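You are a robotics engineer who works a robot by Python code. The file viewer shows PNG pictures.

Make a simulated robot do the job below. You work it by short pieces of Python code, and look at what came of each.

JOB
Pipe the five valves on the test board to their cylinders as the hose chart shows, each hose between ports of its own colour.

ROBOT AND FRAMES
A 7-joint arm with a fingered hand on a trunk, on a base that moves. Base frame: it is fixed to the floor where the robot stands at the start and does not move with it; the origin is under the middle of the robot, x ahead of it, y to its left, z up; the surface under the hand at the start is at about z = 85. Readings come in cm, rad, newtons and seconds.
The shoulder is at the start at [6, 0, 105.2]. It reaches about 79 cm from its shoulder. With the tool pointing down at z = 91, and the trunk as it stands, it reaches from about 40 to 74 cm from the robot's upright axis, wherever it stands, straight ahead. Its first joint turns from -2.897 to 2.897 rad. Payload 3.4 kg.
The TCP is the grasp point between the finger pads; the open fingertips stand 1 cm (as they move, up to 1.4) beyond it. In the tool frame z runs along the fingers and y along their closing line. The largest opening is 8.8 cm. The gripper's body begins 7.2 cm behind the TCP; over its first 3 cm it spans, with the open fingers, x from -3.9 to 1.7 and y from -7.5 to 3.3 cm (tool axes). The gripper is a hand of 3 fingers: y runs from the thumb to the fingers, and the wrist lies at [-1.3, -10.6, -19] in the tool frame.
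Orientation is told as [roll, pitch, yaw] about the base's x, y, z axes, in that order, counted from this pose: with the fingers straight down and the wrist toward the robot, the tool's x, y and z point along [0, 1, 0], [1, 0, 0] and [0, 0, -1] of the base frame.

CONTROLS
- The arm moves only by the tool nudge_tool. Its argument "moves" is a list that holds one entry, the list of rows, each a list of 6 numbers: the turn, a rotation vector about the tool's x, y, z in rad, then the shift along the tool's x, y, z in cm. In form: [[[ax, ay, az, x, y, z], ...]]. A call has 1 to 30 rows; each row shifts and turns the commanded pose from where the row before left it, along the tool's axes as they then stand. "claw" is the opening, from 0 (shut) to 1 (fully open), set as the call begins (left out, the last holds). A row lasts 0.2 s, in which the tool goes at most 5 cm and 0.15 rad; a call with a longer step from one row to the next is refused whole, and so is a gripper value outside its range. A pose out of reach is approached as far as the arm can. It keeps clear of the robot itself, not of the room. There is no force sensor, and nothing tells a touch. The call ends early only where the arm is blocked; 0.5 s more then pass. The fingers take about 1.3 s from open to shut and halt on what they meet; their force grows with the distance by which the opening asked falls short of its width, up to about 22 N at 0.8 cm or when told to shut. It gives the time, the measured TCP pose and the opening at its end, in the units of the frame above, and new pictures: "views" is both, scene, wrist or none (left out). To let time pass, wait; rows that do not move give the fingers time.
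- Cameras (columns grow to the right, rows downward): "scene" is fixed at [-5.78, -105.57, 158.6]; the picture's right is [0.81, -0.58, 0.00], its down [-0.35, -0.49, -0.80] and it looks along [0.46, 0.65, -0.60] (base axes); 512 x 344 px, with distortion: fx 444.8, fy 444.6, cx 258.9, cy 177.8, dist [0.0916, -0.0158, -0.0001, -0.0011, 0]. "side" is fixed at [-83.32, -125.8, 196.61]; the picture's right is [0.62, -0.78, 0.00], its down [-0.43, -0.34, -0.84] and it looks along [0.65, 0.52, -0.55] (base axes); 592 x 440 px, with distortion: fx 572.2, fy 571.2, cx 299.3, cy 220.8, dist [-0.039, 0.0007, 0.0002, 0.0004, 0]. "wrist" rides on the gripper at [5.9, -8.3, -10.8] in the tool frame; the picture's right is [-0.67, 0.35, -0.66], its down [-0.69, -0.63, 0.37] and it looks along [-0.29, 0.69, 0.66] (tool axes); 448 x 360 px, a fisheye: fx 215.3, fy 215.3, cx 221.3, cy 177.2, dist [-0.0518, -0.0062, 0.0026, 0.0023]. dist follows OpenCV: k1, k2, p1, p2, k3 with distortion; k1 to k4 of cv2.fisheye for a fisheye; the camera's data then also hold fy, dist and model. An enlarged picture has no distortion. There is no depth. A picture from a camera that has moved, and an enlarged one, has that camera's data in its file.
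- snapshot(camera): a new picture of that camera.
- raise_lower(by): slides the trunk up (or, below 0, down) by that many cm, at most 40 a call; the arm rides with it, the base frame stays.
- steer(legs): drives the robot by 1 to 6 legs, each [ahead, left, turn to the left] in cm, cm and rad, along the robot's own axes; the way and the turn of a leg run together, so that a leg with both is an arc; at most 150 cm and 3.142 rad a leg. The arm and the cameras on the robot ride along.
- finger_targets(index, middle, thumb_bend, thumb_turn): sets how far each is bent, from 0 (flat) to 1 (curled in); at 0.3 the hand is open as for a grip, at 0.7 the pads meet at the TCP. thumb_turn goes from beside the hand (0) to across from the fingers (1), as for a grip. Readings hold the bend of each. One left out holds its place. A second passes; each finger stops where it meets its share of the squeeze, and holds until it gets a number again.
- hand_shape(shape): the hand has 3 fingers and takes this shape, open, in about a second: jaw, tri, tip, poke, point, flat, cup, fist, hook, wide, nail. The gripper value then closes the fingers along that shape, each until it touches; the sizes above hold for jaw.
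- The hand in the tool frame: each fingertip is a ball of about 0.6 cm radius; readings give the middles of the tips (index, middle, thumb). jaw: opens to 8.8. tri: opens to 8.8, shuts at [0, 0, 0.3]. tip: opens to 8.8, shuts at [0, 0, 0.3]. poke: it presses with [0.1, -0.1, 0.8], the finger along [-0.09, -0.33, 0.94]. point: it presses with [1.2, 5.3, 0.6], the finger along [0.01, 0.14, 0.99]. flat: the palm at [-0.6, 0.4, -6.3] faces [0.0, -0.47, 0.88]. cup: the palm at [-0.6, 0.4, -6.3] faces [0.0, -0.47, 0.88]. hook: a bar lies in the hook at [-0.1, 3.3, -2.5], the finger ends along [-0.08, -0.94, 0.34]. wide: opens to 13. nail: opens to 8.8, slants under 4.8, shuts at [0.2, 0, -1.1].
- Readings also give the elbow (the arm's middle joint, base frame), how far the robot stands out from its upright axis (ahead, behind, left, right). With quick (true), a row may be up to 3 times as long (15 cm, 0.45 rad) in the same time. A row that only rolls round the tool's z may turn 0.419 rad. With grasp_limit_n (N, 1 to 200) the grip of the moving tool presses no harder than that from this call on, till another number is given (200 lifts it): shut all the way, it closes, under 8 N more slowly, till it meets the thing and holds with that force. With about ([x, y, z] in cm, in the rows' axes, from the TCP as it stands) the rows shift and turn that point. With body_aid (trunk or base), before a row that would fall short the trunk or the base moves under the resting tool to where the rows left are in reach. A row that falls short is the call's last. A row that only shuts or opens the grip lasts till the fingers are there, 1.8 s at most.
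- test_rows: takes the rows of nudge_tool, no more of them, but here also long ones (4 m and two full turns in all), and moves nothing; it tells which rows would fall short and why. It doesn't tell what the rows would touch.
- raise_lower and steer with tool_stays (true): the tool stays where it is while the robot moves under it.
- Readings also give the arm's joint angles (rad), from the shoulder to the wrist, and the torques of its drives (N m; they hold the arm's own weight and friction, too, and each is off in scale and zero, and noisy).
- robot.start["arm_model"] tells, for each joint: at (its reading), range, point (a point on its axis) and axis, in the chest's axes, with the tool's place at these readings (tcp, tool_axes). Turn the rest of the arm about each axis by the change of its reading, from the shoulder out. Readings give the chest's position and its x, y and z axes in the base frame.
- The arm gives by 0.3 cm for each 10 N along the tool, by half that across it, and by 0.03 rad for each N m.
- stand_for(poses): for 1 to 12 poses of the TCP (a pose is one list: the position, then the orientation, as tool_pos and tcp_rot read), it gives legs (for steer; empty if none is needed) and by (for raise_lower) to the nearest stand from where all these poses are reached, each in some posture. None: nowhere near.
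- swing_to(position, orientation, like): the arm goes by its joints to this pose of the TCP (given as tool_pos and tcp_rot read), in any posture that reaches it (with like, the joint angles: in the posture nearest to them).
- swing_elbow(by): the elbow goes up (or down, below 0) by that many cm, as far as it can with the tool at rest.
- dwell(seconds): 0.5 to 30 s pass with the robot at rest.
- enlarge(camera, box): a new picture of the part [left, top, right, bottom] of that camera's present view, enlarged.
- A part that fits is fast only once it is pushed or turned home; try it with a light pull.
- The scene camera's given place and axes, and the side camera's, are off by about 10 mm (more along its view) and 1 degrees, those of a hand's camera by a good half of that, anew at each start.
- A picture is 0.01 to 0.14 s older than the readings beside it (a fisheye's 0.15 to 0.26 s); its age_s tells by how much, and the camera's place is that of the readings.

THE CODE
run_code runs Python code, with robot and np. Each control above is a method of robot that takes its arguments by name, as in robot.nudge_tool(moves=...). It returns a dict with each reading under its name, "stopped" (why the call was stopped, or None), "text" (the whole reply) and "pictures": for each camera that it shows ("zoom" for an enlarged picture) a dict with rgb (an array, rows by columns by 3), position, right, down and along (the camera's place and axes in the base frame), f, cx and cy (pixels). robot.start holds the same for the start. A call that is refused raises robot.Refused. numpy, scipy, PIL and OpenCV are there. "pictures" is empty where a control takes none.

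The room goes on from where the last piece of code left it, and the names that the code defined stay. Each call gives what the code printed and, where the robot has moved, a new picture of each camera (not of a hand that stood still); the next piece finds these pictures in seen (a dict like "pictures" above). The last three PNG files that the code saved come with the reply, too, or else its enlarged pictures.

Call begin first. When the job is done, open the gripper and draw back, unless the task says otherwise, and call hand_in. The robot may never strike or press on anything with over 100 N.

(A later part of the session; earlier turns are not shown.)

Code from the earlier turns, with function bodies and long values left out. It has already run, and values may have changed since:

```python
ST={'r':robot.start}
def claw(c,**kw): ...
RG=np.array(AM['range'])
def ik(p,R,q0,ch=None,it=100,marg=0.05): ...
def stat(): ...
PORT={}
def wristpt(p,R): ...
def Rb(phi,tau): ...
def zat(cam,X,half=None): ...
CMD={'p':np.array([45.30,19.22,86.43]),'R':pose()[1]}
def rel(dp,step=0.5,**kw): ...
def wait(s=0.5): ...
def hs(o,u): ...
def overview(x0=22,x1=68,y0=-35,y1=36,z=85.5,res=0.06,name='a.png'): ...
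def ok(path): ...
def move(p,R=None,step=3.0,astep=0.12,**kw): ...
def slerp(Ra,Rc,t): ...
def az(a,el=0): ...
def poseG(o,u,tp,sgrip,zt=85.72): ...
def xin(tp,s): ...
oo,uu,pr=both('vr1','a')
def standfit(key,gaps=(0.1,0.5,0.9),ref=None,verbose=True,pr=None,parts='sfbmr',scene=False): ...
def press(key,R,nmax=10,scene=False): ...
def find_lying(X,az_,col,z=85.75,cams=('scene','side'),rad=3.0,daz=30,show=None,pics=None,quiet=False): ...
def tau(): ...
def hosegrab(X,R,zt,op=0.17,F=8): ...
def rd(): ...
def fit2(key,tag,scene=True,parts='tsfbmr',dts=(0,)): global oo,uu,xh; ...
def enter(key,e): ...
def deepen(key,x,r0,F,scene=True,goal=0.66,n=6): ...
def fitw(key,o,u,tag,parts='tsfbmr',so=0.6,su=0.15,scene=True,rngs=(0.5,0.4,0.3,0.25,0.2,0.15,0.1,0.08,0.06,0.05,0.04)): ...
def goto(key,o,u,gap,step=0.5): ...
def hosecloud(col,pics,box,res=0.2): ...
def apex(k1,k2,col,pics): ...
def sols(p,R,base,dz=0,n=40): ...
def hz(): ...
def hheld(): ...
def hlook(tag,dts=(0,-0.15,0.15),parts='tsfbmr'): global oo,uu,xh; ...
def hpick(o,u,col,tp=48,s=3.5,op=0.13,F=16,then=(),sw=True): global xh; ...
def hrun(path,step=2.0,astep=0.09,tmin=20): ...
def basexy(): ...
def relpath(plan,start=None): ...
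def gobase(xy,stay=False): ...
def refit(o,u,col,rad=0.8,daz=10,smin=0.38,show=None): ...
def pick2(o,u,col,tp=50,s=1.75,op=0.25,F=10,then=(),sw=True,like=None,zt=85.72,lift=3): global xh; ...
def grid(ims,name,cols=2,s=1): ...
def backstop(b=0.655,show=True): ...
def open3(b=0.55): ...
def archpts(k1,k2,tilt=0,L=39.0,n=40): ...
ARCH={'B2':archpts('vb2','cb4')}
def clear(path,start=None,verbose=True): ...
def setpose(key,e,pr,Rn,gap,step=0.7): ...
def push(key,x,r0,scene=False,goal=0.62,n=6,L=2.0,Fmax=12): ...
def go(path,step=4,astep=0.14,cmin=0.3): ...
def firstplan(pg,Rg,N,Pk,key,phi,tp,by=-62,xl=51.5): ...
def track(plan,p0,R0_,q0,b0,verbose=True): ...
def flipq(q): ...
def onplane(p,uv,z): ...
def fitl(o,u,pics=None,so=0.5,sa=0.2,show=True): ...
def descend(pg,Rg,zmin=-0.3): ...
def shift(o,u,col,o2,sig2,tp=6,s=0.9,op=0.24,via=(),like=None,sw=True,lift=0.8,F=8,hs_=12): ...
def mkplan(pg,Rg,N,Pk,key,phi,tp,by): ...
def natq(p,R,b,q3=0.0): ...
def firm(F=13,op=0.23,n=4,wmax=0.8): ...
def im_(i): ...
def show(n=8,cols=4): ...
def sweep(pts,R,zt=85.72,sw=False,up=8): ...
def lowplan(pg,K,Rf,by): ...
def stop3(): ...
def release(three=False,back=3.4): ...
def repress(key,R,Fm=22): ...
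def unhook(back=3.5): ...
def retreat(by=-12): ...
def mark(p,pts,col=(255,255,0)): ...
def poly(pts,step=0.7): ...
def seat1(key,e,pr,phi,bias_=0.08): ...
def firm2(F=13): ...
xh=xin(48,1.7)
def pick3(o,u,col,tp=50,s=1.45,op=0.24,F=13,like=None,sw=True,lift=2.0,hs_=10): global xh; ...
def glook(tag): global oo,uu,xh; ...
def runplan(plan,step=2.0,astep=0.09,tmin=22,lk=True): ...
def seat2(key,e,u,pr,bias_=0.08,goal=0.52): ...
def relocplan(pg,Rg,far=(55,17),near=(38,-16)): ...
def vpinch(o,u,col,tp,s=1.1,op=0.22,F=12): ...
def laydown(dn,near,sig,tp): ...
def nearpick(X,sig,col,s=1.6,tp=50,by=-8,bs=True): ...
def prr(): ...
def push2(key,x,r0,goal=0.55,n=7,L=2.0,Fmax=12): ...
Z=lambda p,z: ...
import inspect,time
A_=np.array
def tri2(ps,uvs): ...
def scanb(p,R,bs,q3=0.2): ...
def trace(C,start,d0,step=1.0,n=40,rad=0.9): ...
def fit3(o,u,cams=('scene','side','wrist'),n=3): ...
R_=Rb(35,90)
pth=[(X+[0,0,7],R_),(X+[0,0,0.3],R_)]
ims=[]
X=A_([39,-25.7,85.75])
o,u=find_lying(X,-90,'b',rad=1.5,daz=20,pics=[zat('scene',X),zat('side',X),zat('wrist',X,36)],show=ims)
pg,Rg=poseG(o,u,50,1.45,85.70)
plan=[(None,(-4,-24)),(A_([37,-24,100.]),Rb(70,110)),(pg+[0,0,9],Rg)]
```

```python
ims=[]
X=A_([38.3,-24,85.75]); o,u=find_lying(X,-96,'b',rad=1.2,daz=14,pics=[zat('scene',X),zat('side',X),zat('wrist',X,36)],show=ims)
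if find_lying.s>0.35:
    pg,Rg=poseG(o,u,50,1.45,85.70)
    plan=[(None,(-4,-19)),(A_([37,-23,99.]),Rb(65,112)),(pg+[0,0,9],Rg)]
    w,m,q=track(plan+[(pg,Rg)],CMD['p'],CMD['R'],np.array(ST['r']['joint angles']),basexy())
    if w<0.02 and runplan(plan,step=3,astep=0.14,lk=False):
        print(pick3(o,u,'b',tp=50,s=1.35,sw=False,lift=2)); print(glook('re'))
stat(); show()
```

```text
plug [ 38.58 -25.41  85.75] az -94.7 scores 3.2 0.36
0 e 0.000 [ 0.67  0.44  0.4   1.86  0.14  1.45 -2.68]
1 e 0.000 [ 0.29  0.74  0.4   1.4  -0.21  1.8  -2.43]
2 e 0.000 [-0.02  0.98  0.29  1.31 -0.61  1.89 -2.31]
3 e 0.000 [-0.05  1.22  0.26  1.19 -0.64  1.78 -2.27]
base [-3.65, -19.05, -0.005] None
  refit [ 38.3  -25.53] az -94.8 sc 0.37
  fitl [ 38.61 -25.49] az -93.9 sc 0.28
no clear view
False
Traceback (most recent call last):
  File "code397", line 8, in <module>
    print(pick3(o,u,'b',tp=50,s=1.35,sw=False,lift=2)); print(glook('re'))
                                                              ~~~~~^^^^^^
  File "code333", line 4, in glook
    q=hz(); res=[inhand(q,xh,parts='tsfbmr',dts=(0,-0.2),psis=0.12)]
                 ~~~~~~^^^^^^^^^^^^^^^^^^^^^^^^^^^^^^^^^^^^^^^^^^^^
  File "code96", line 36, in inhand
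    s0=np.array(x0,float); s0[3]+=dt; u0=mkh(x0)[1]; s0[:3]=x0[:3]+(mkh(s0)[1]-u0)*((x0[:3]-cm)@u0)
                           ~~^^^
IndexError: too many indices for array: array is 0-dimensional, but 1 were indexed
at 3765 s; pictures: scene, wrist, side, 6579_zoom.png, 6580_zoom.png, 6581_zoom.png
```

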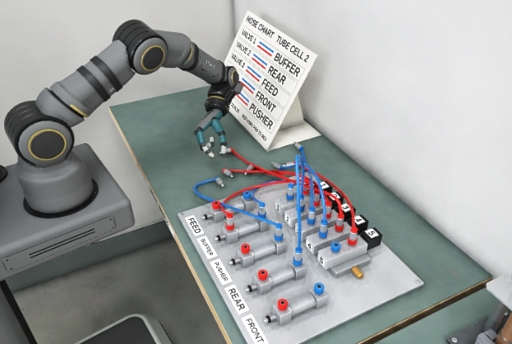

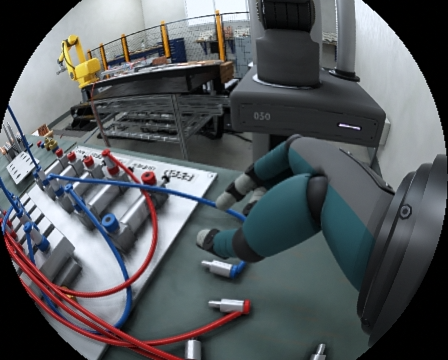

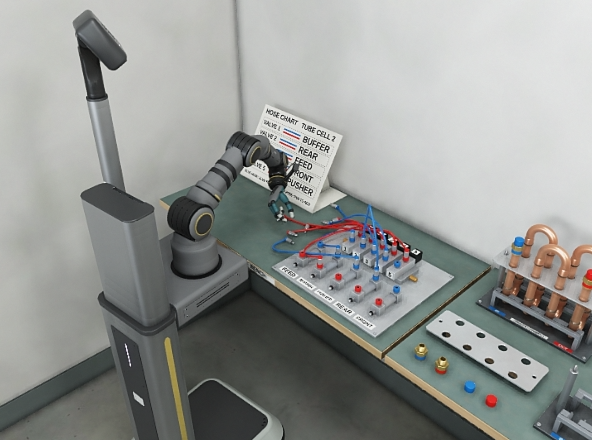

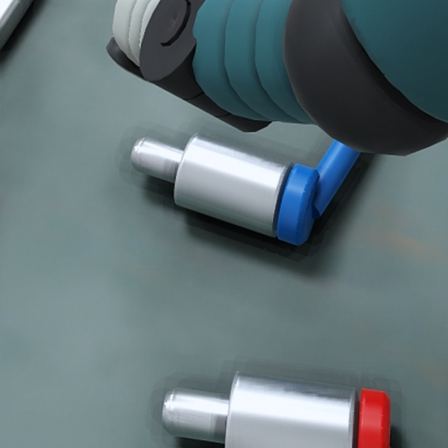

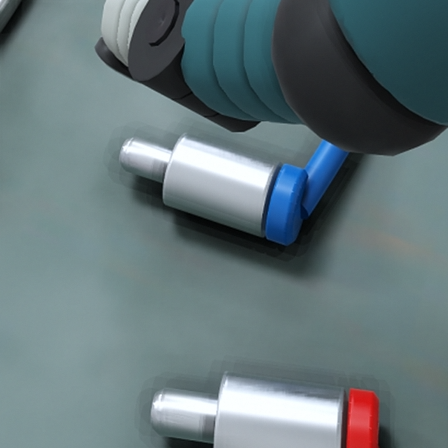

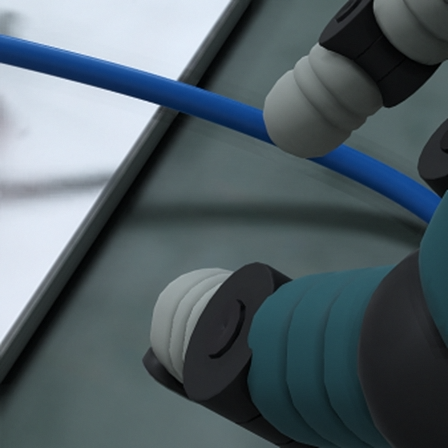

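```python
ims=[]
o3,u3,sc=fit3(A_([38.45,-25.5,85.75]),az(-94.5)); show()
```

```text
fit3 [ 38.5  -25.51  85.84] [-0.02 -1.   -0.04] az -91 sc 0.28
at 3765 s; pictures: a.png
```

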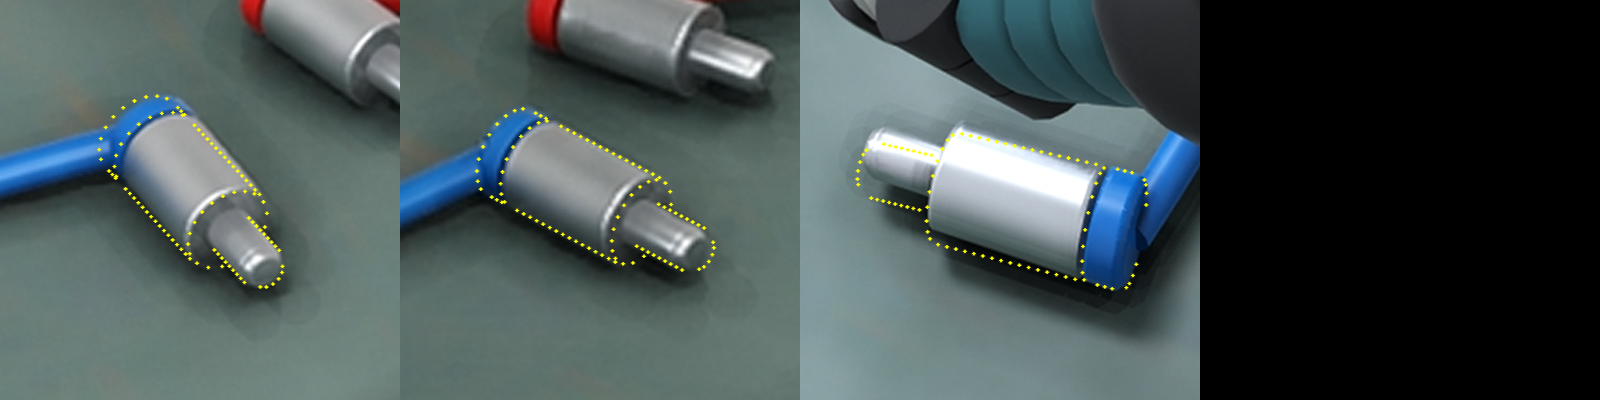

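```python
ims=[]
def pick4(o,u,tp=50,s=1.4,F=13,lift=2.0,op=0.24,zt=85.70):
    global xh
    pg,Rg=poseG(o,u,tp,s,zt); claw(op)
    if not ok([(pg+[0,0,5],Rg),(pg,Rg),(pg+[0,0,3],Rg)]): return False
    descend(pg,Rg); rel([0,0,0.04]); firm2(F); xh=xin(tp,s+0.25)
    rel([0,0,lift-0.4],step=0.8); wait(); return glook('lift')>0.33
o,u,sc=refit(A_([38.3,-25.53,85.75]),az(-95),'b',rad=0.5,daz=8,smin=0.3,show=ims)
print(pick4(o,u,50,1.35)); stat(); show()
```

```text
refit [ 38.29 -25.53] az -95.0 sc 0.41
  touch [(-0.02, 1.7), (-0.1, 3.3)] tips [85.76 85.79]
  light 0.91 firm 0.47 [[0.12, 1.17, 0.42], [-0.02, -0.91, 0.25]]
lift h,s [-0.2   1.58] tau,psi [51.  0.] sc 0.45 w 0.48
True
t 3777.3 p [38.27, -23.82, 87.75] rot [0.869, 0.005, 3.059] w 0.48 q [-0.03, 1.141, 0.274, 1.26, -0.632, 1.78, -2.265] el [27.21, -17.58, 118.68] base [-3.65, -19.07, -0.005] tr [-58.3, 0.7]
at 3777 s; pictures: scene, wrist, side, a.png
```

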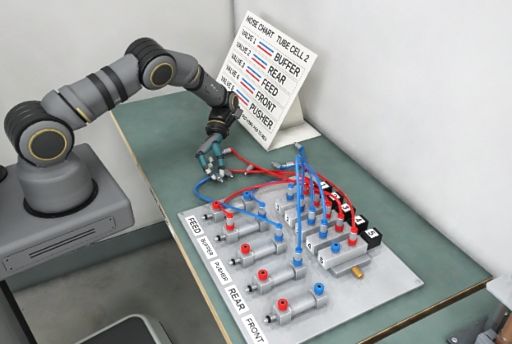

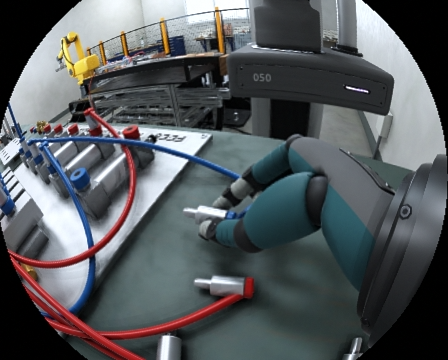

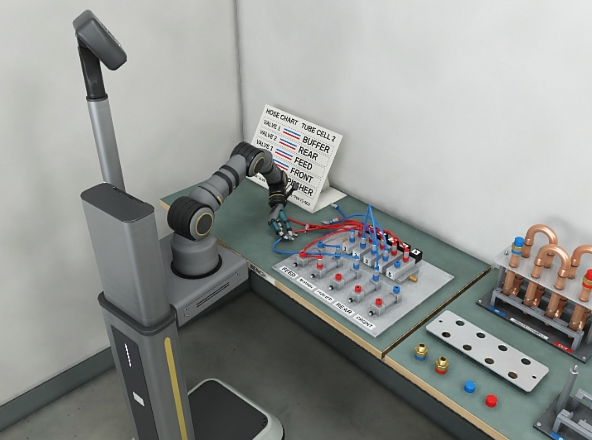

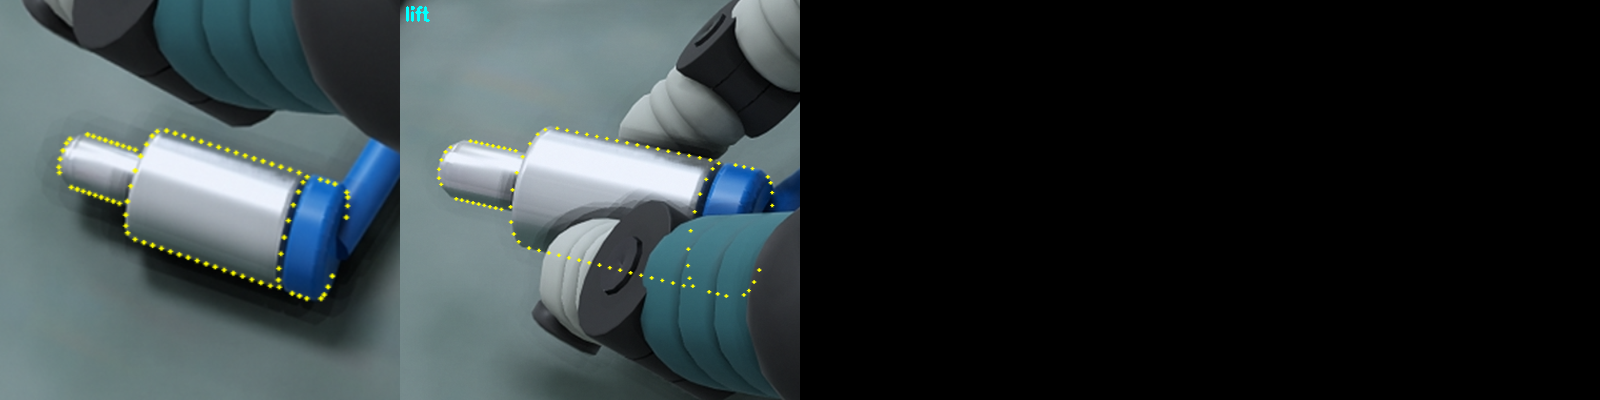

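```python
ims=[]
pl=[(A_([40,-25,94.]),Rb(72,120)),(None,(-7,-40)),(A_([43,-32,103.]),Rb(56,82)),(None,(-10,-58)),(A_([44,-43,112.5]),Rb(50,58)),(None,(-9,-72)),(A_([44,-55,114.5]),Rb(50,51)),(A_([44.5,-63,110.]),Rb(50,50)),(A_([44,-63,103.]),Rb(52,50)),(A_([43.8,-63,98.]),Rb(52,50))]
w,m,q=track(pl+[(PORT['vb5']+[0,0,2],Rb(52,48))],CMD['p'],CMD['R'],np.array(ST['r']['joint angles']),basexy()); clear(pl+[(PORT['vb5']+[0,0,2],Rb(52,48))])
def carry(pl,looks,X,cam='side',half=70,tmin=32,step=1.8):
    for k,s_ in enumerate(pl):
        if not runplan([s_],step=step,astep=0.1,lk=False): print('stop',k); return False
        if k in looks:
            wait(); sc=glook('w%d'%k); ims.append(zat(cam,A_(X,float),half))
            if tau()<tmin or sc<0.28 or hs(oo,uu)[0]<-0.52: print('grip changed',k); return False
    return True
if w<0.03:
    print(carry(pl[:8],(2,4,6,7),(38,-48,104))); stat(); show()
```

```text
0 e 0.000 [ 0.2   0.97  0.37  1.2  -0.41  1.84 -2.44]
1 e 0.336 [-0.37  1.51  0.22  0.14 -0.1   1.99 -2.21]
2 e 0.304 [ 0.16  0.83  0.35  1.02  0.25  1.75 -2.47]
3 e 0.057 [-0.26  1.17  0.38  0.41  0.26  1.81 -2.11]
4 e 4.652 [-2.84  1.07  1.9   0.05  1.82  1.16  2.98]
5 e 4.803 [-2.84  2.04  1.69  0.05  1.68  1.97  2.98]
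6 e 4.700 [-2.84  1.55  0.87  0.05  0.92  1.1   2.98]
7 e 4.661 [-2.84  1.96  1.88  0.05  1.97  1.79  2.98]
8 e 4.624 [-2.84  1.45  1.2   0.05  1.32  0.76  2.98]
9 e 4.505 [-2.84  2.04  1.21  0.05  1.34  1.23  2.98]
10 e 4.307 [-2.84  2.04  1.24  0.05  1.37  1.02  2.98]
clear [(0, 6.1, 'tips', 'V1'), (2, 7.0, 'tips', 'V1'), (4, 5.9, 'cam', 'B2'), (6, 4.0, 'tips', 'B2'), (7, 4.0, 'idx', 'B2'), (8, 2.7, 'idx', 'B2'), (9, 2.7, 'idx', 'B2'), (10, 2.2, 'tips', 'R3')]
at 3777 s; pictures: none, as the robot has not moved
```

```python
def xmax(y): return float(np.interp(y,[-90,-69,-50,-25,30],[-11.5,-8.6,-6.5,-3.6,-3.6]))
def qcost(q):
    m=np.minimum(q-RG[:,0],RG[:,1]-q)
    return np.sum(np.clip(0.35-m,0,9)**2)*30+np.clip(0.55-abs(q[5]),0,9)**2*20+np.clip(0.9-q[3],0,9)**2*6+np.clip(0.15-q[1],0,9)**2*10+0.3*q[2]**2+np.clip(q[3]-2.1,0,9)**2*10
def seg(q,p0,R0_,b0,p1,R1,b1,n=5):
    bn=basexy(); em=0; c=0
    for t in np.linspace(1/n,1,n):
        q,e=ik(p0+(p1-p0)*t-np.r_[b0+(b1-b0)*t-bn,0],slerp(R0_,R1,t),q,it=15,marg=0.02); em=max(em,e); c=max(c,qcost(q))
        if em>0.05: break
    return q,em,c
def autoplan(pts,beam=4,start=None,dxs=(0,-9,9),dys=(0,-9,9,-18,18),pen=0.25):
    "tool waypoints -> plan with base stops"
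    p0,Ra,q0,b0=start or (CMD['p'],CMD['R'],np.array(ST['r']['joint angles']),basexy())
    B=[(0.0,q0,np.array(b0,float),[])]
    for p1,R1 in pts:
        N=[]
        for c,q,b,pl in B:
            for dx in dxs:
                for dy in dys:
                    b1=b+[dx,dy]; b1[0]=min(b1[0],xmax(b1[1]))
                    mv=np.linalg.norm(b1-b)>1.5
                    if not mv and (dx or dy): continue
                    q1,c1=q,0
                    if mv:
                        q1,e,c1=seg(q,p0,Ra,b,p0,Ra,b1,3)
                        if e>0.01: continue
                    else: b1=b
                    q2,e,c2=seg(q1,p0,Ra,b1,p1,R1,b1)
                    if e>0.01: continue
                    N.append((c+0.5*max(c1,c2)+qcost(q2)+(pen if mv else 0),q2,b1,pl+([(None,tuple(np.round(b1,1)))] if mv else [])+[(p1,R1)]))
        if not N: print('no plan at',p1); return None
        N.sort(key=lambda a:a[0]); B=[]
        for n_ in N:
            if all(np.linalg.norm(n_[2]-m_[2])>3 for m_ in B): B.append(n_)
            if len(B)>=beam: break
        p0,Ra=p1,R1
    c,q,b,pl=B[0]; print('plan cost %.1f'%c,'q',q.round(2),[(s[1] if s[0] is None else i) for i,s in enumerate(pl)]); return pl
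t0=time.time()
pts=[(A_([40,-25,94.]),Rb(72,120)),(A_([43,-32,103.]),Rb(56,82)),(A_([44,-43,112.5]),Rb(50,58)),(A_([44,-55,114.5]),Rb(48,51)),(A_([44.5,-63,110.]),Rb(48,50)),(A_([44,-63,103.]),Rb(48,50)),(A_([43.8,-63,98.]),Rb(48,50)),(PORT['vb5']+[0,0,2],Rb(48,48))]
pl=autoplan(pts); print(time.time()-t0)
if pl: track(pl,CMD['p'],CMD['R'],np.array(ST['r']['joint angles']),basexy()); clear(pl)
```

```text
plan cost 5.8 q [-0.07  1.2   0.73  0.98  0.32  0.88 -2.54] [(np.float64(-3.6), np.float64(-10.1)), 1, (np.float64(-4.0), np.float64(-28.1)), 3, (np.float64(-6.0), np.float64(-46.1)), 5, (np.float64(-8.1), np.float64(-64.1)), 7, (np.float64(-10.4), np.float64(-82.1)), 9, 10, (np.float64(-11.5), np.float64(-100.1)), 12, 13]
7.751343011856079
0 e 0.000 [ 0.12  1.1   0.2   1.32 -0.73  1.69 -2.4 ]
1 e 0.000 [ 0.32  0.99  0.3   1.15 -0.5   1.82 -2.63]
2 e 0.000 [ 0.03  1.04  0.41  1.09 -0.32  1.89 -2.28]
3 e 0.000 [ 0.54  0.78  0.56  1.17  0.05  1.78 -2.63]
4 e 0.000 [ 0.19  0.86  0.63  1.06  0.12  1.65 -2.28]
5 e 0.000 [ 0.67  0.65  0.74  1.21  0.38  1.66 -2.65]
6 e 0.000 [ 0.27  0.73  0.76  1.09  0.35  1.42 -2.35]
7 e 0.000 [ 0.62  0.64  0.8   1.22  0.46  1.52 -2.61]
8 e 0.000 [ 0.13  0.79  0.77  0.95  0.36  1.31 -2.31]
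9 e 0.000 [ 0.37  0.78  0.79  1.16  0.41  1.3  -2.53]
10 e 0.000 [ 0.4   0.84  0.77  1.31  0.4   1.15 -2.66]
11 e 0.000 [-0.13  1.07  0.7   0.84  0.31  1.07 -2.36]
12 e 0.000 [-0.11  1.13  0.7   0.91  0.31  0.98 -2.44]
13 e 0.000 [-0.08  1.2   0.72  0.98  0.33  0.88 -2.55]
clear [(1, 6.1, 'tips', 'V1'), (3, 7.0, 'tips', 'V1'), (5, 5.9, 'cam', 'B2'), (7, 4.0, 'tips', 'B2'), (9, 4.0, 'idx', 'B2'), (10, 2.5, 'idx', 'B2'), (12, 2.5, 'idx', 'B2'), (13, 2.2, 'tips', 'R3')]
at 3777 s; pictures: none, as the robot has not moved
```

```python
def autoplan(pts,beam=4,start=None,dxs=(0,-9,9),dys=(0,-9,9,-18,18),pen=0.5,ymin=-75,ymax=14):
    "tool waypoints -> plan with base stops"
    p0,Ra,q0,b0=start or (CMD['p'],CMD['R'],np.array(ST['r']['joint angles']),basexy())
    B=[(0.0,q0,np.array(b0,float),[])]
    for p1,R1 in pts:
        N=[]
        for c,q,b,pl in B:
            tried=[]
            for dx in dxs:
                for dy in dys:
                    b1=b+[dx,dy]; b1[1]=np.clip(b1[1],ymin,ymax); b1[0]=max(-36,min(b1[0],xmax(b1[1])))
                    mv=np.linalg.norm(b1-b)>1.5
                    if (not mv and (dx or dy)) or any(np.linalg.norm(b1-t_)<1.5 for t_ in tried): continue
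                    tried.append(b1); q1,c1=q,0
                    if mv:
                        q1,e,c1=seg(q,p0,Ra,b,p0,Ra,b1,3)
                        if e>0.01: continue
                    else: b1=b
                    q2,e,c2=seg(q1,p0,Ra,b1,p1,R1,b1)
                    if e>0.01: continue
                    N.append((c+0.5*max(c1,c2)+qcost(q2)+(pen if mv else 0),q2,b1,pl+([(None,tuple(np.round(b1,1).tolist()))] if mv else [])+[(p1,R1)]))
        if not N: print('no plan at',p1); return None
        N.sort(key=lambda a:a[0]); B=[]
        for n_ in N:
            if all(np.linalg.norm(n_[2]-m_[2])>3 for m_ in B): B.append(n_)
            if len(B)>=beam: break
        p0,Ra=p1,R1
    c,q,b,pl=B[0]; print('plan cost %.1f'%c,'q',q.round(2),[(s[1] if s[0] is None else i) for i,s in enumerate(pl)]); return pl
def xmax(y): return float(np.interp(y,[-90,-69,-50,-25,30],[-12,-8.8,-8.3,-3.6,-3.6]))
pl=autoplan(pts)
def widx(pl): return [i for i,s in enumerate(pl) if s[0] is not None]
if pl:
    W=widx(pl); ims=[]
    print(carry(pl[:W[4]+1],W[1:5],(38,-48,104))); stat(); show()
```

```text
plan cost 10.6 q [ 0.28  1.32  0.68  0.67  0.27  1.39 -2.77] [0, (-4.2, -28.1), 2, (-7.6, -46.1), 4, (-8.7, -64.1), 6, (-9.4, -73.1), 8, 9, (-18.4, -75.0), 11, 12]
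base [-4.05, -27.99, -0.009] None
w2 h,s [-0.27  1.62] tau,psi [49. -0.] sc 0.48 w 0.48
base [-7.76, -46.39, -0.008] None
w4 h,s [-0.16  1.52] tau,psi [50.  1.] sc 0.47 w 0.56
base [-8.95, -64.32, -0.011] None
w6 h,s [-0.16  1.53] tau,psi [49.  2.] sc 0.45 w 0.56
base [-9.2, -72.86, -0.01] None
w8 h,s [-0.19  1.55] tau,psi [49.  1.] sc 0.44 w 0.56
True
t 3802.3 p [44.48, -62.85, 110.07] rot [-0.695, 0.001, 2.409] w 0.56 q [0.607, 0.74, 0.824, 1.244, 0.394, 1.419, -2.649] el [13.76, -82.08, 128.79] base [-9.19, -72.83, -0.01] tr [-58.3, 0.7]
at 3802 s; pictures: scene, wrist, side, a.png
```

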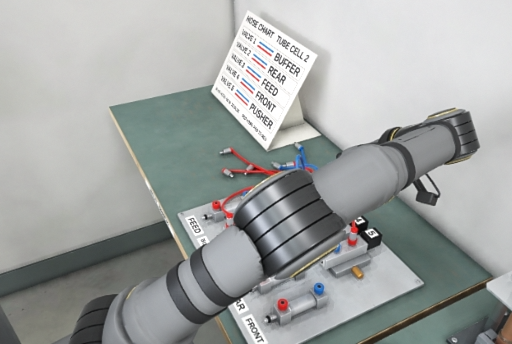

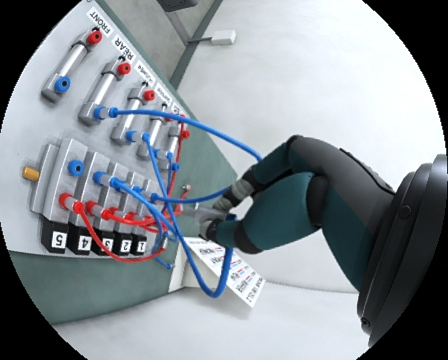

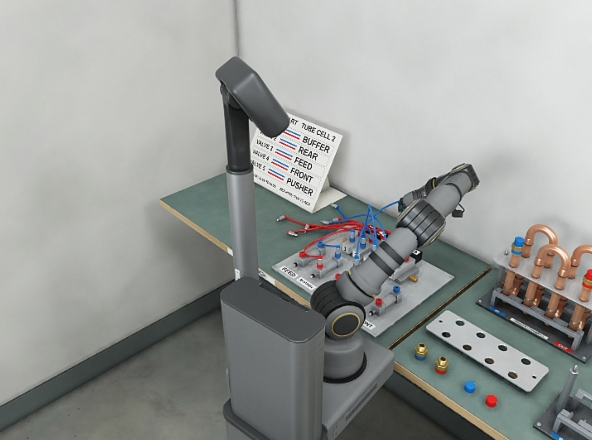

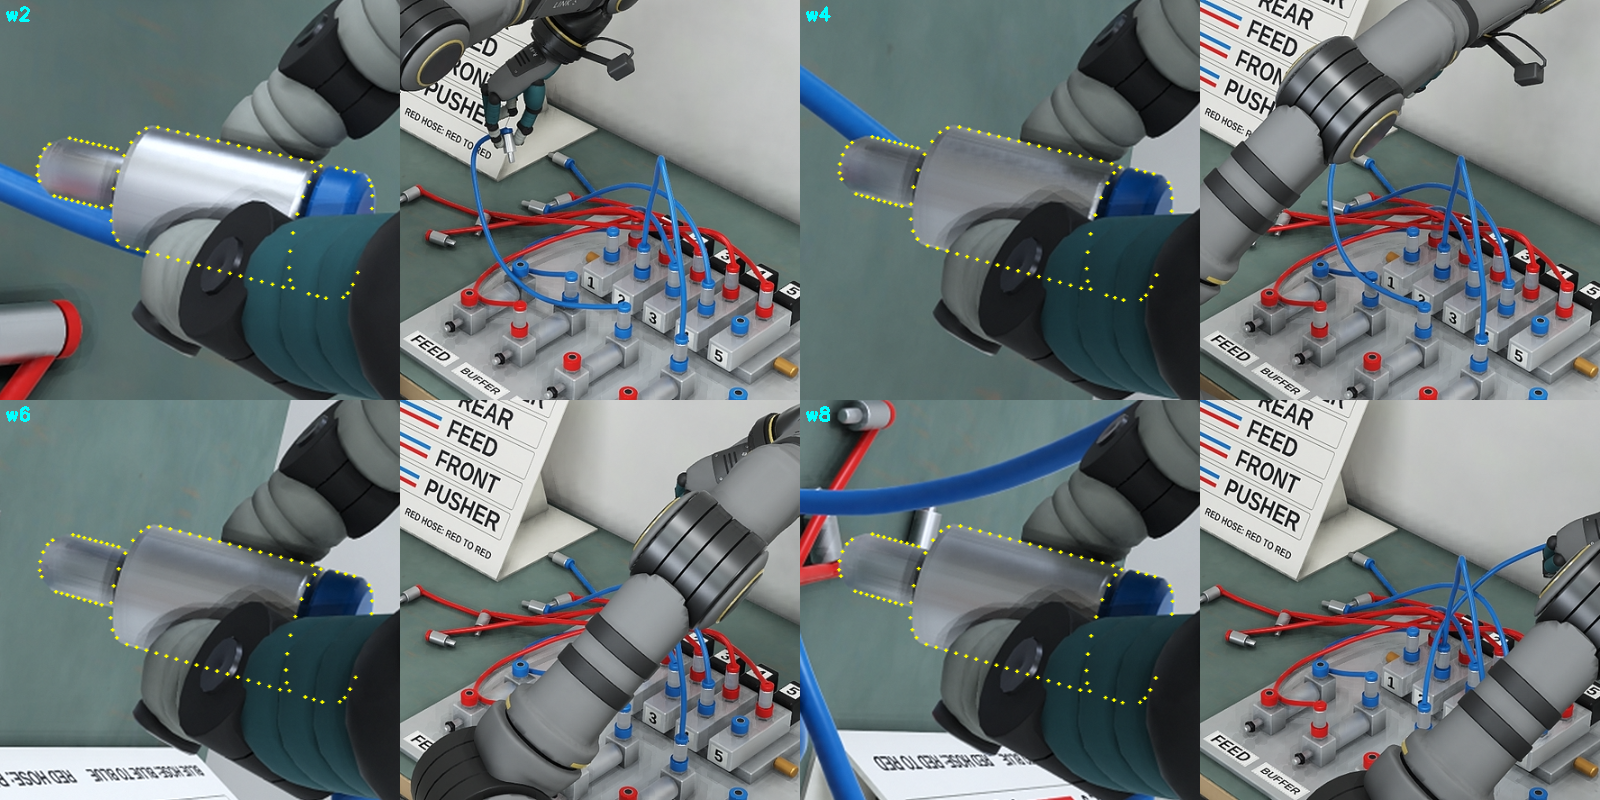

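```python
ims=[]
print(carry([(A_([44,-63,103.]),Rb(48,50)),(None,(-13,-75)),(A_([43.7,-62.9,97.4]),Rb(48,49))],(0,2),(42,-55,98)))
e,u,pr=fit2('vb5','over',scene=False); stat(); show()
```

```text
w0 h,s [-0.25  1.61] tau,psi [47.  3.] sc 0.47 w 0.59
base [-13.21, -75.01, -0.003] None
w2 h,s [-0.3   1.59] tau,psi [48.  2.] sc 0.51 w 0.57
True
  over h,s [-0.3   1.59] tau 48 sc 0.51 0.00 wrist tip [0.48 0.2  2.77] both [0.48 0.2  2.77] axis [-0.04  0.01 -1.  ] n 4
t 3807.7 p [43.76, -62.84, 97.41] rot [-0.711, 0.0, 2.406] w 0.57 q [0.489, 1.023, 0.75, 1.199, 0.309, 1.222, -2.784] el [14.76, -84.23, 122.54] base [-13.2, -75.0, -0.003] tr [-58.3, 0.7]
at 3808 s; pictures: scene, wrist, side, a.png
```

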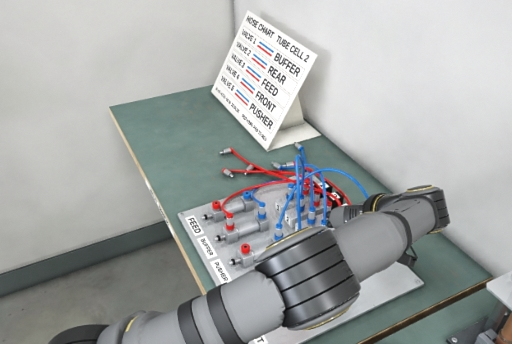

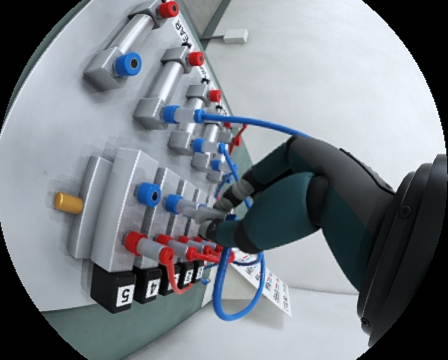

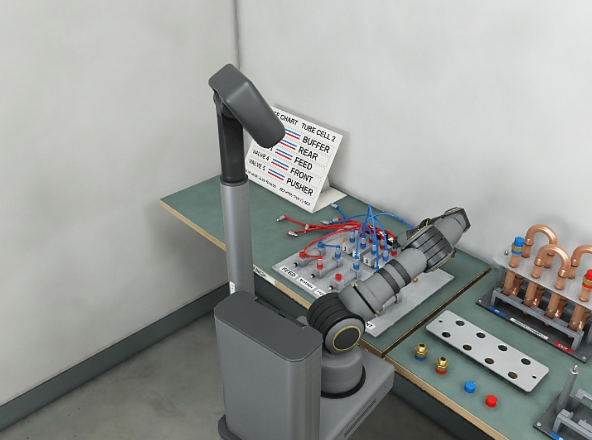

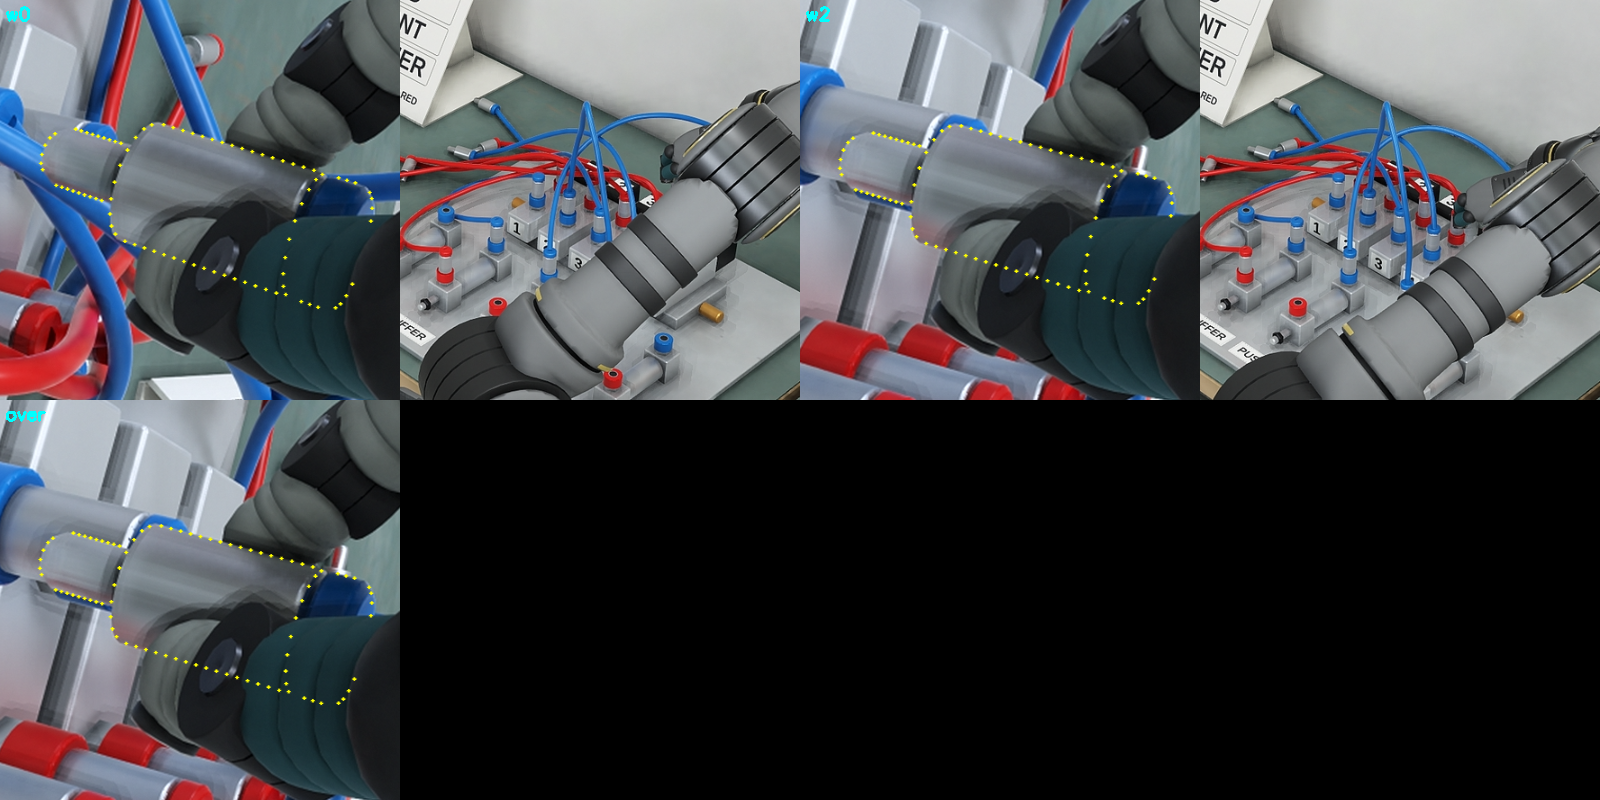

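```python
ims=[]
x=seat1('vb5',e,pr,48); print(x); stat(); show()
```

```text
b h,s [-0.32  1.59] tau 48 sc 0.51 0.00 wrist tip [-0.04 -0.01  0.81] both [-0.04 -0.01  0.81] axis [-0.03  0.02 -1.  ] n 4
  enter [(-0.05, -0.4), (-0.2, -0.1), (-0.35, 1.4), (-0.5, 2.7)]
  vb5 gap 0.95 lean(deg) x 1.2 y -4.0 off [ 0.02 -0.01] score 0.41 n 3
  vb5 gap 0.85 lean(deg) x 0.2 y -3.0 off [ 0.02 -0.01] score 0.39 n 2
   F [-0.   1.1  5.5] 0.47 [ 1.15 -0.96]
  vb5 gap 0.63 lean(deg) x 1.6 y 7.3 off [ 0.04 -0.01] score 0.41 n 2
   F [-0.5  0.5  4.2] 0.47 [ 1.15 -0.96]
  vb5 gap 0.49 lean(deg) x -0.4 y 8.9 off [ 0.01 -0.02] score 0.37 n 2
   F [0.6 1.1 5.7] 0.48 [ 1.15 -0.96]
[ 0.49 -0.01  0.16  0.01 -0.02]
t 3817.3 p [43.14, -63.13, 93.87] rot [-0.732, -0.002, 2.408] w 0.48 q [0.513, 1.08, 0.745, 1.248, 0.304, 1.155, -2.861] el [15.2, -85.11, 121.01] base [-13.2, -75.0, -0.003] tr [-58.3, 0.7]
at 3817 s; pictures: scene, wrist, side, a.png
```

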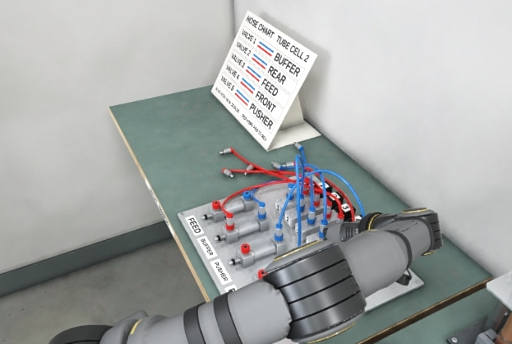

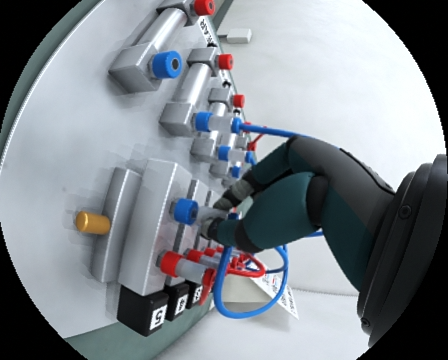

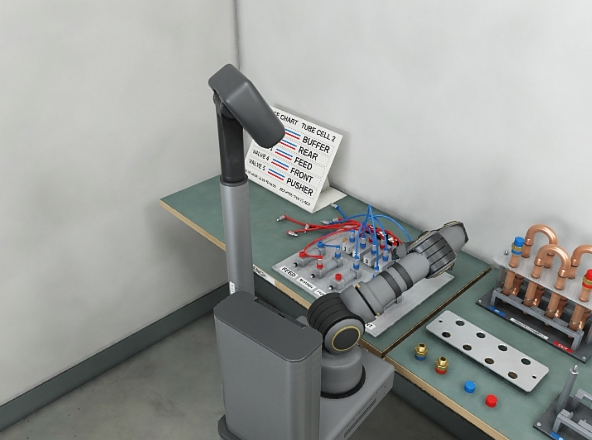

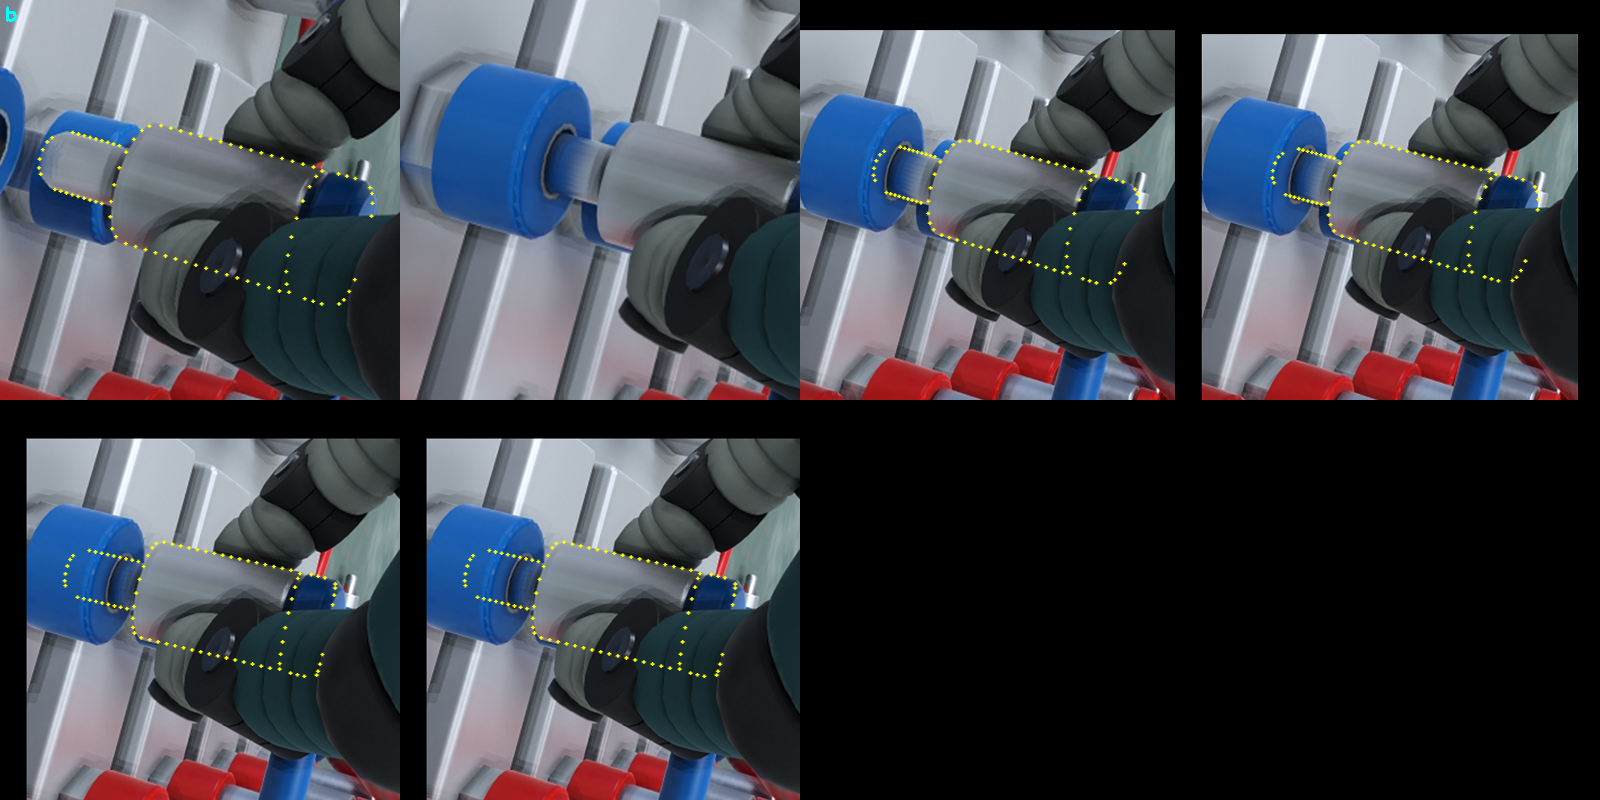

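```python
ims=[]
def finish(key,R,three=False):
    release(three); x,im=standfit(key,[0.55],scene=False); ims.append(im)
    if x[0]>0.85 or standfit.s<0.3: print('check first'); return x
    x=press(key,R); unhook(); wait(); x,im=standfit(key,[0.0],scene=False); ims.append(im); return x
x=finish('vb5',Rb(50,50)); stat(); show()
```

```text
vb5 gap 0.60 lean(deg) x 0.6 y -0.2 off [-0.03 -0.01] score 0.49 n 4
  vb5 gap 0.66 lean(deg) x -0.5 y -1.6 off [ 0.01 -0.06] score 0.56 n 4
  press 0 over 0.56 F [ 0.  1. 11.] gap 0.57 lean 0.6 0.2 [0.11, 0.77, 0.31]
  press 1 over 0.71 F [ 0.  2. 14.] gap 0.47 lean 1.2 -0.4 [0.09, 0.76, 0.36]
  press 2 over 0.65 F [ 0.  2. 12.] gap 0.28 lean 0.7 0.0 [0.1, 0.77, 0.33]
  press 3 over 0.68 F [ 1.  2. 12.] gap 0.11 lean 0.6 -0.4 [0.16, 0.75, 0.45]
  press 4 over 0.82 F [ 1.  4. 15.] gap 0.07 lean -0.0 -2.0 [0.05, 0.62, 0.28]
  press 5 over 0.81 F [ 1.  0. 17.] gap 0.04 lean -0.0 -1.6 [0.07, 0.92, 0.27]
  press 6 over 0.85 F [ 1.  0. 22.] gap 0.03 lean -0.5 -1.2 [0.07, 0.92, 0.27]
  vb5 gap 0.07 lean(deg) x -0.3 y -0.2 off [ 0.04 -0.05] score 0.51 n 3
  vb5 gap 0.02 lean(deg) x 0.2 y -0.0 off [-0.01 -0.03] score 0.50 n 4
t 3846.5 p [41.53, -66.0, 97.38] rot [-0.695, 0.002, 2.438] w 1.99 q [0.593, 0.981, 0.773, 1.293, 0.281, 1.258, -2.833] el [13.32, -86.07, 123.35] base [-13.2, -75.0, -0.003] tr [-58.3, 0.7]
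at 3846 s; pictures: scene, wrist, side, a.png
```

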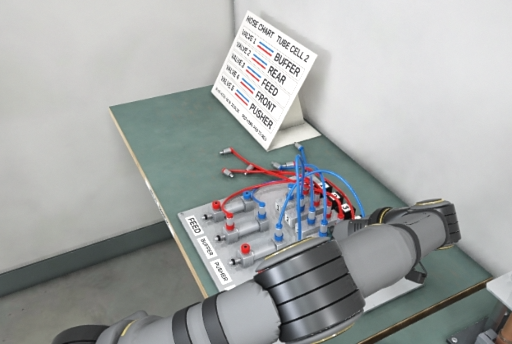

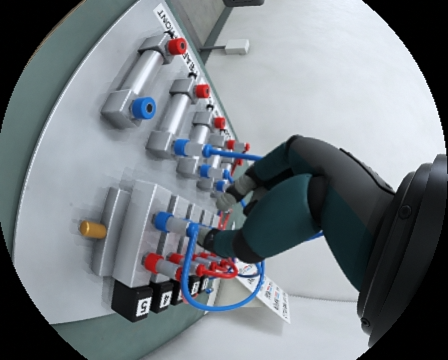

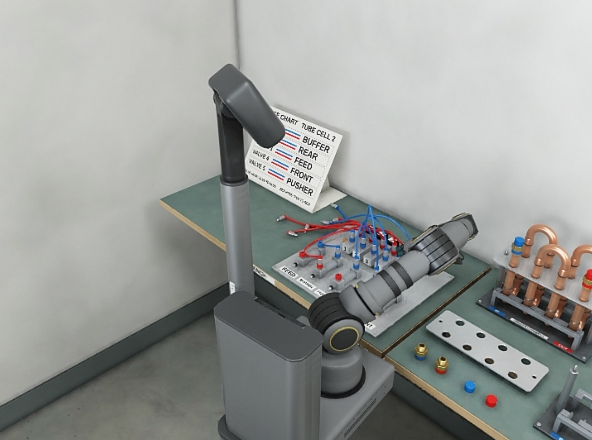

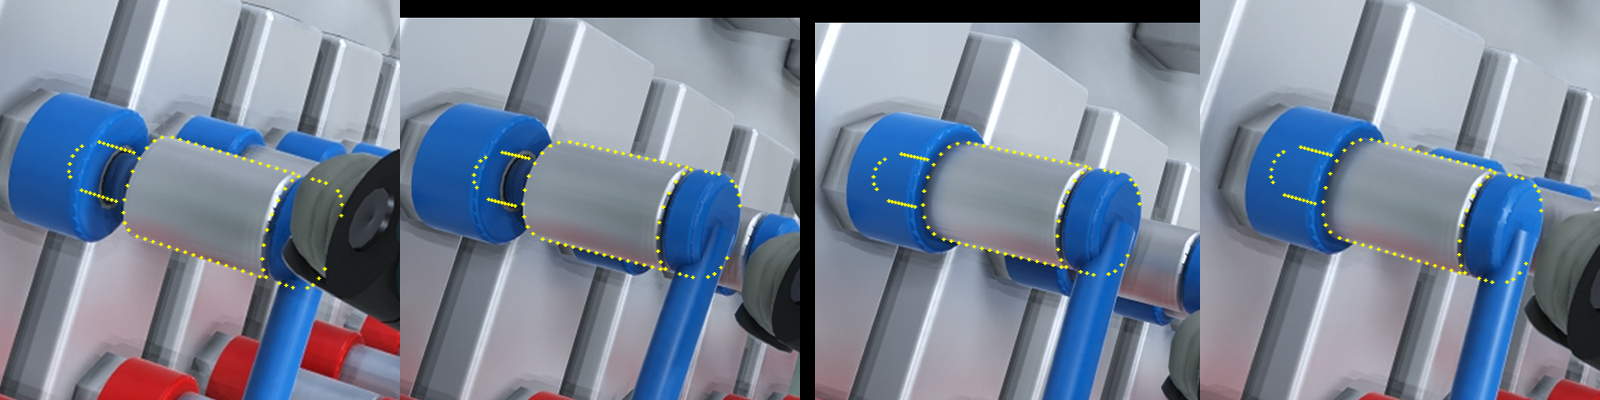

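```python
ims=[]
def travel(pts,cmin=1.0,step=4.5,**k):
    if clear(pts,verbose=False)<cmin: clear(pts); print('too near'); return False
    pl=autoplan(pts,**k)
    return bool(pl) and runplan(pl,step=step,astep=0.14,lk=False)
print(travel([(A_([41,-68,108.]),Rb(45,52)),(A_([41,-64,119.]),Rb(35,60)),(A_([42,-45,119.]),Rb(15,75)),(A_([45,-27,112.]),Rb(-10,88))]))
stat(); overview(35,75,-75,-10,res=0.055)
```

```text
plan cost 2.2 q [-0.11  0.73  0.59  0.96  0.12  1.11 -0.96] [0, 1, (-8.5, -57.0), 3, 4]
base [-8.16, -56.83, -0.006] None
True
t 3856.3 p [45.09, -26.91, 111.97] rot [-0.032, 0.003, 1.395] w 2.0 q [-0.112, 0.728, 0.576, 0.951, 0.12, 1.117, -0.962] el [17.05, -53.16, 128.6] base [-8.17, -56.84, -0.006] tr [-58.3, 0.7]
at 3856 s; pictures: scene, wrist, side, a.png
```

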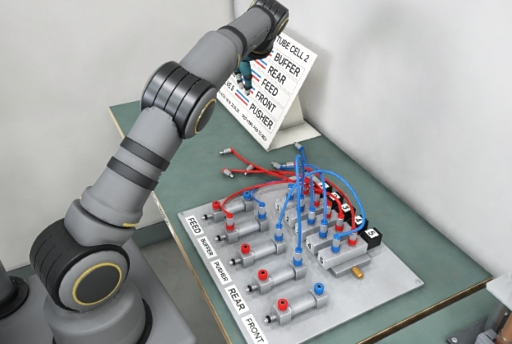

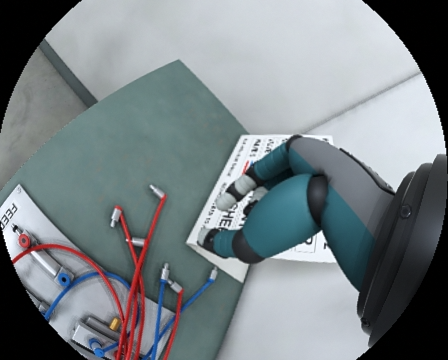

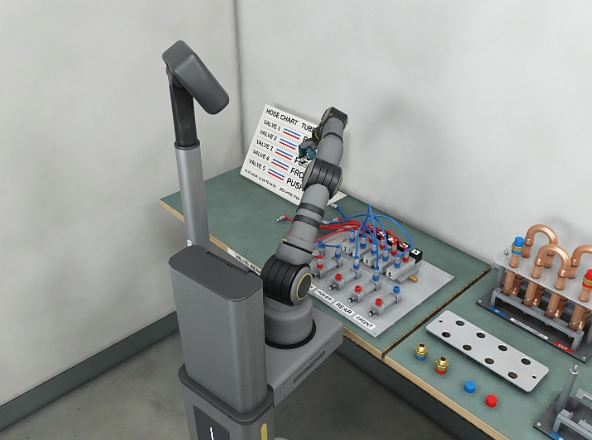

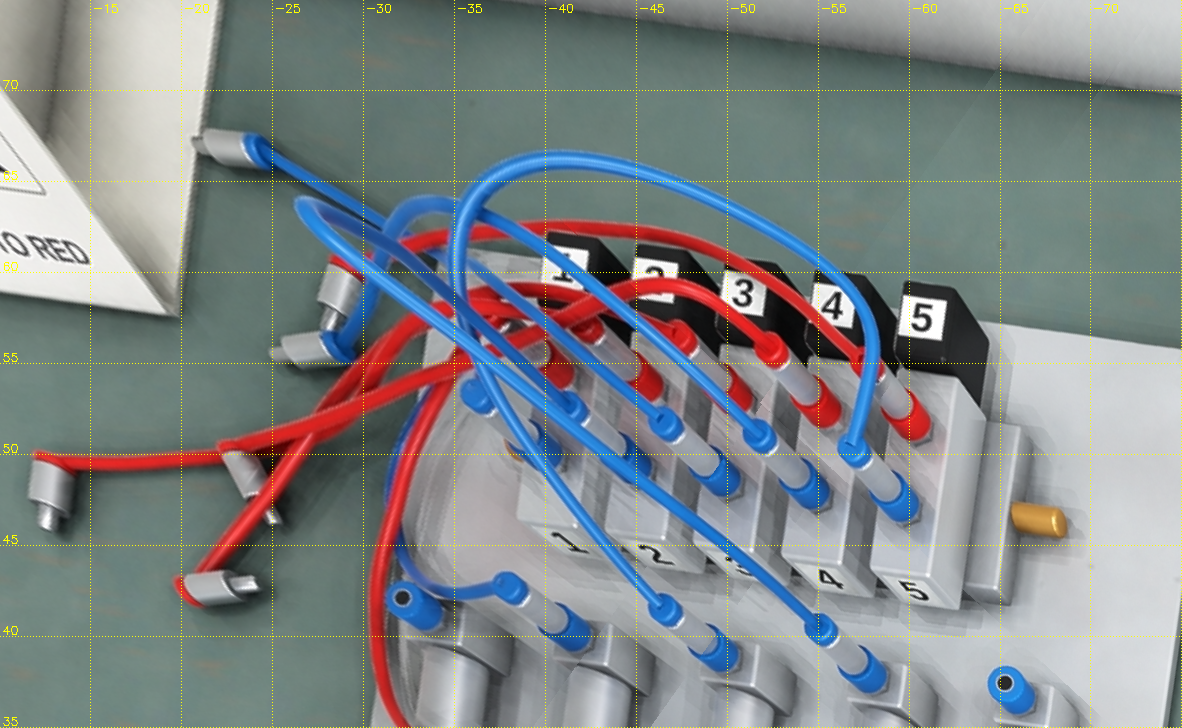

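```python
ims=[]
ARCH['B5']=poly([(36.7,-52.5,93.2),(39.5,-48.5,97),(43,-45.5,100.5),(48,-46,103),(52,-51,103),(53,-58,100),(50,-63,96.5),(43.5,-62.8,94.5)])
X=A_([55.4,-27,85.75])
pg,Rg=poseG(A_([55.4,-26,85.75]),az(92),6,0.6)
print(travel([(A_([50,-25,104.]),Rb(-50,92)),(pg+[0,0,9],Rg)],ymax=-15)); wait(); stat()
o,u=find_lying(X,92,'b',rad=1.2,daz=14,pics=[zat('scene',X),zat('side',X)],show=ims)
o,u,sc=refit(o,u,'b',show=ims); ims.append(zat('wrist',X,70))
ps=[zat('scene',A_([48,-50,98.]),55),zat('side',A_([48,-50,98.]),55)]
ims+=[mark(p,np.vstack([ARCH['B5'][::2],ARCH['B4'][::2]])) for p in ps]; show()
```

```text
plan cost 0.1 q [-0.62  1.03 -0.22  0.92 -0.09  0.59  0.62] [0, 1]
True
t 3859.9 p [55.51, -26.54, 94.95] rot [0.099, 0.001, 0.039] w 2.0 q [-0.623, 1.035, -0.216, 0.908, -0.087, 0.6, 0.616] el [17.93, -43.7, 121.38] base [-8.17, -56.84, -0.006] tr [-58.3, 0.7]
plug [ 55.36 -26.51  85.75] az 98.0 scores 3.5 0.42
  refit [ 55.28 -26.45] az 98.6 sc 0.55
at 3860 s; pictures: scene, wrist, side, a.png
```

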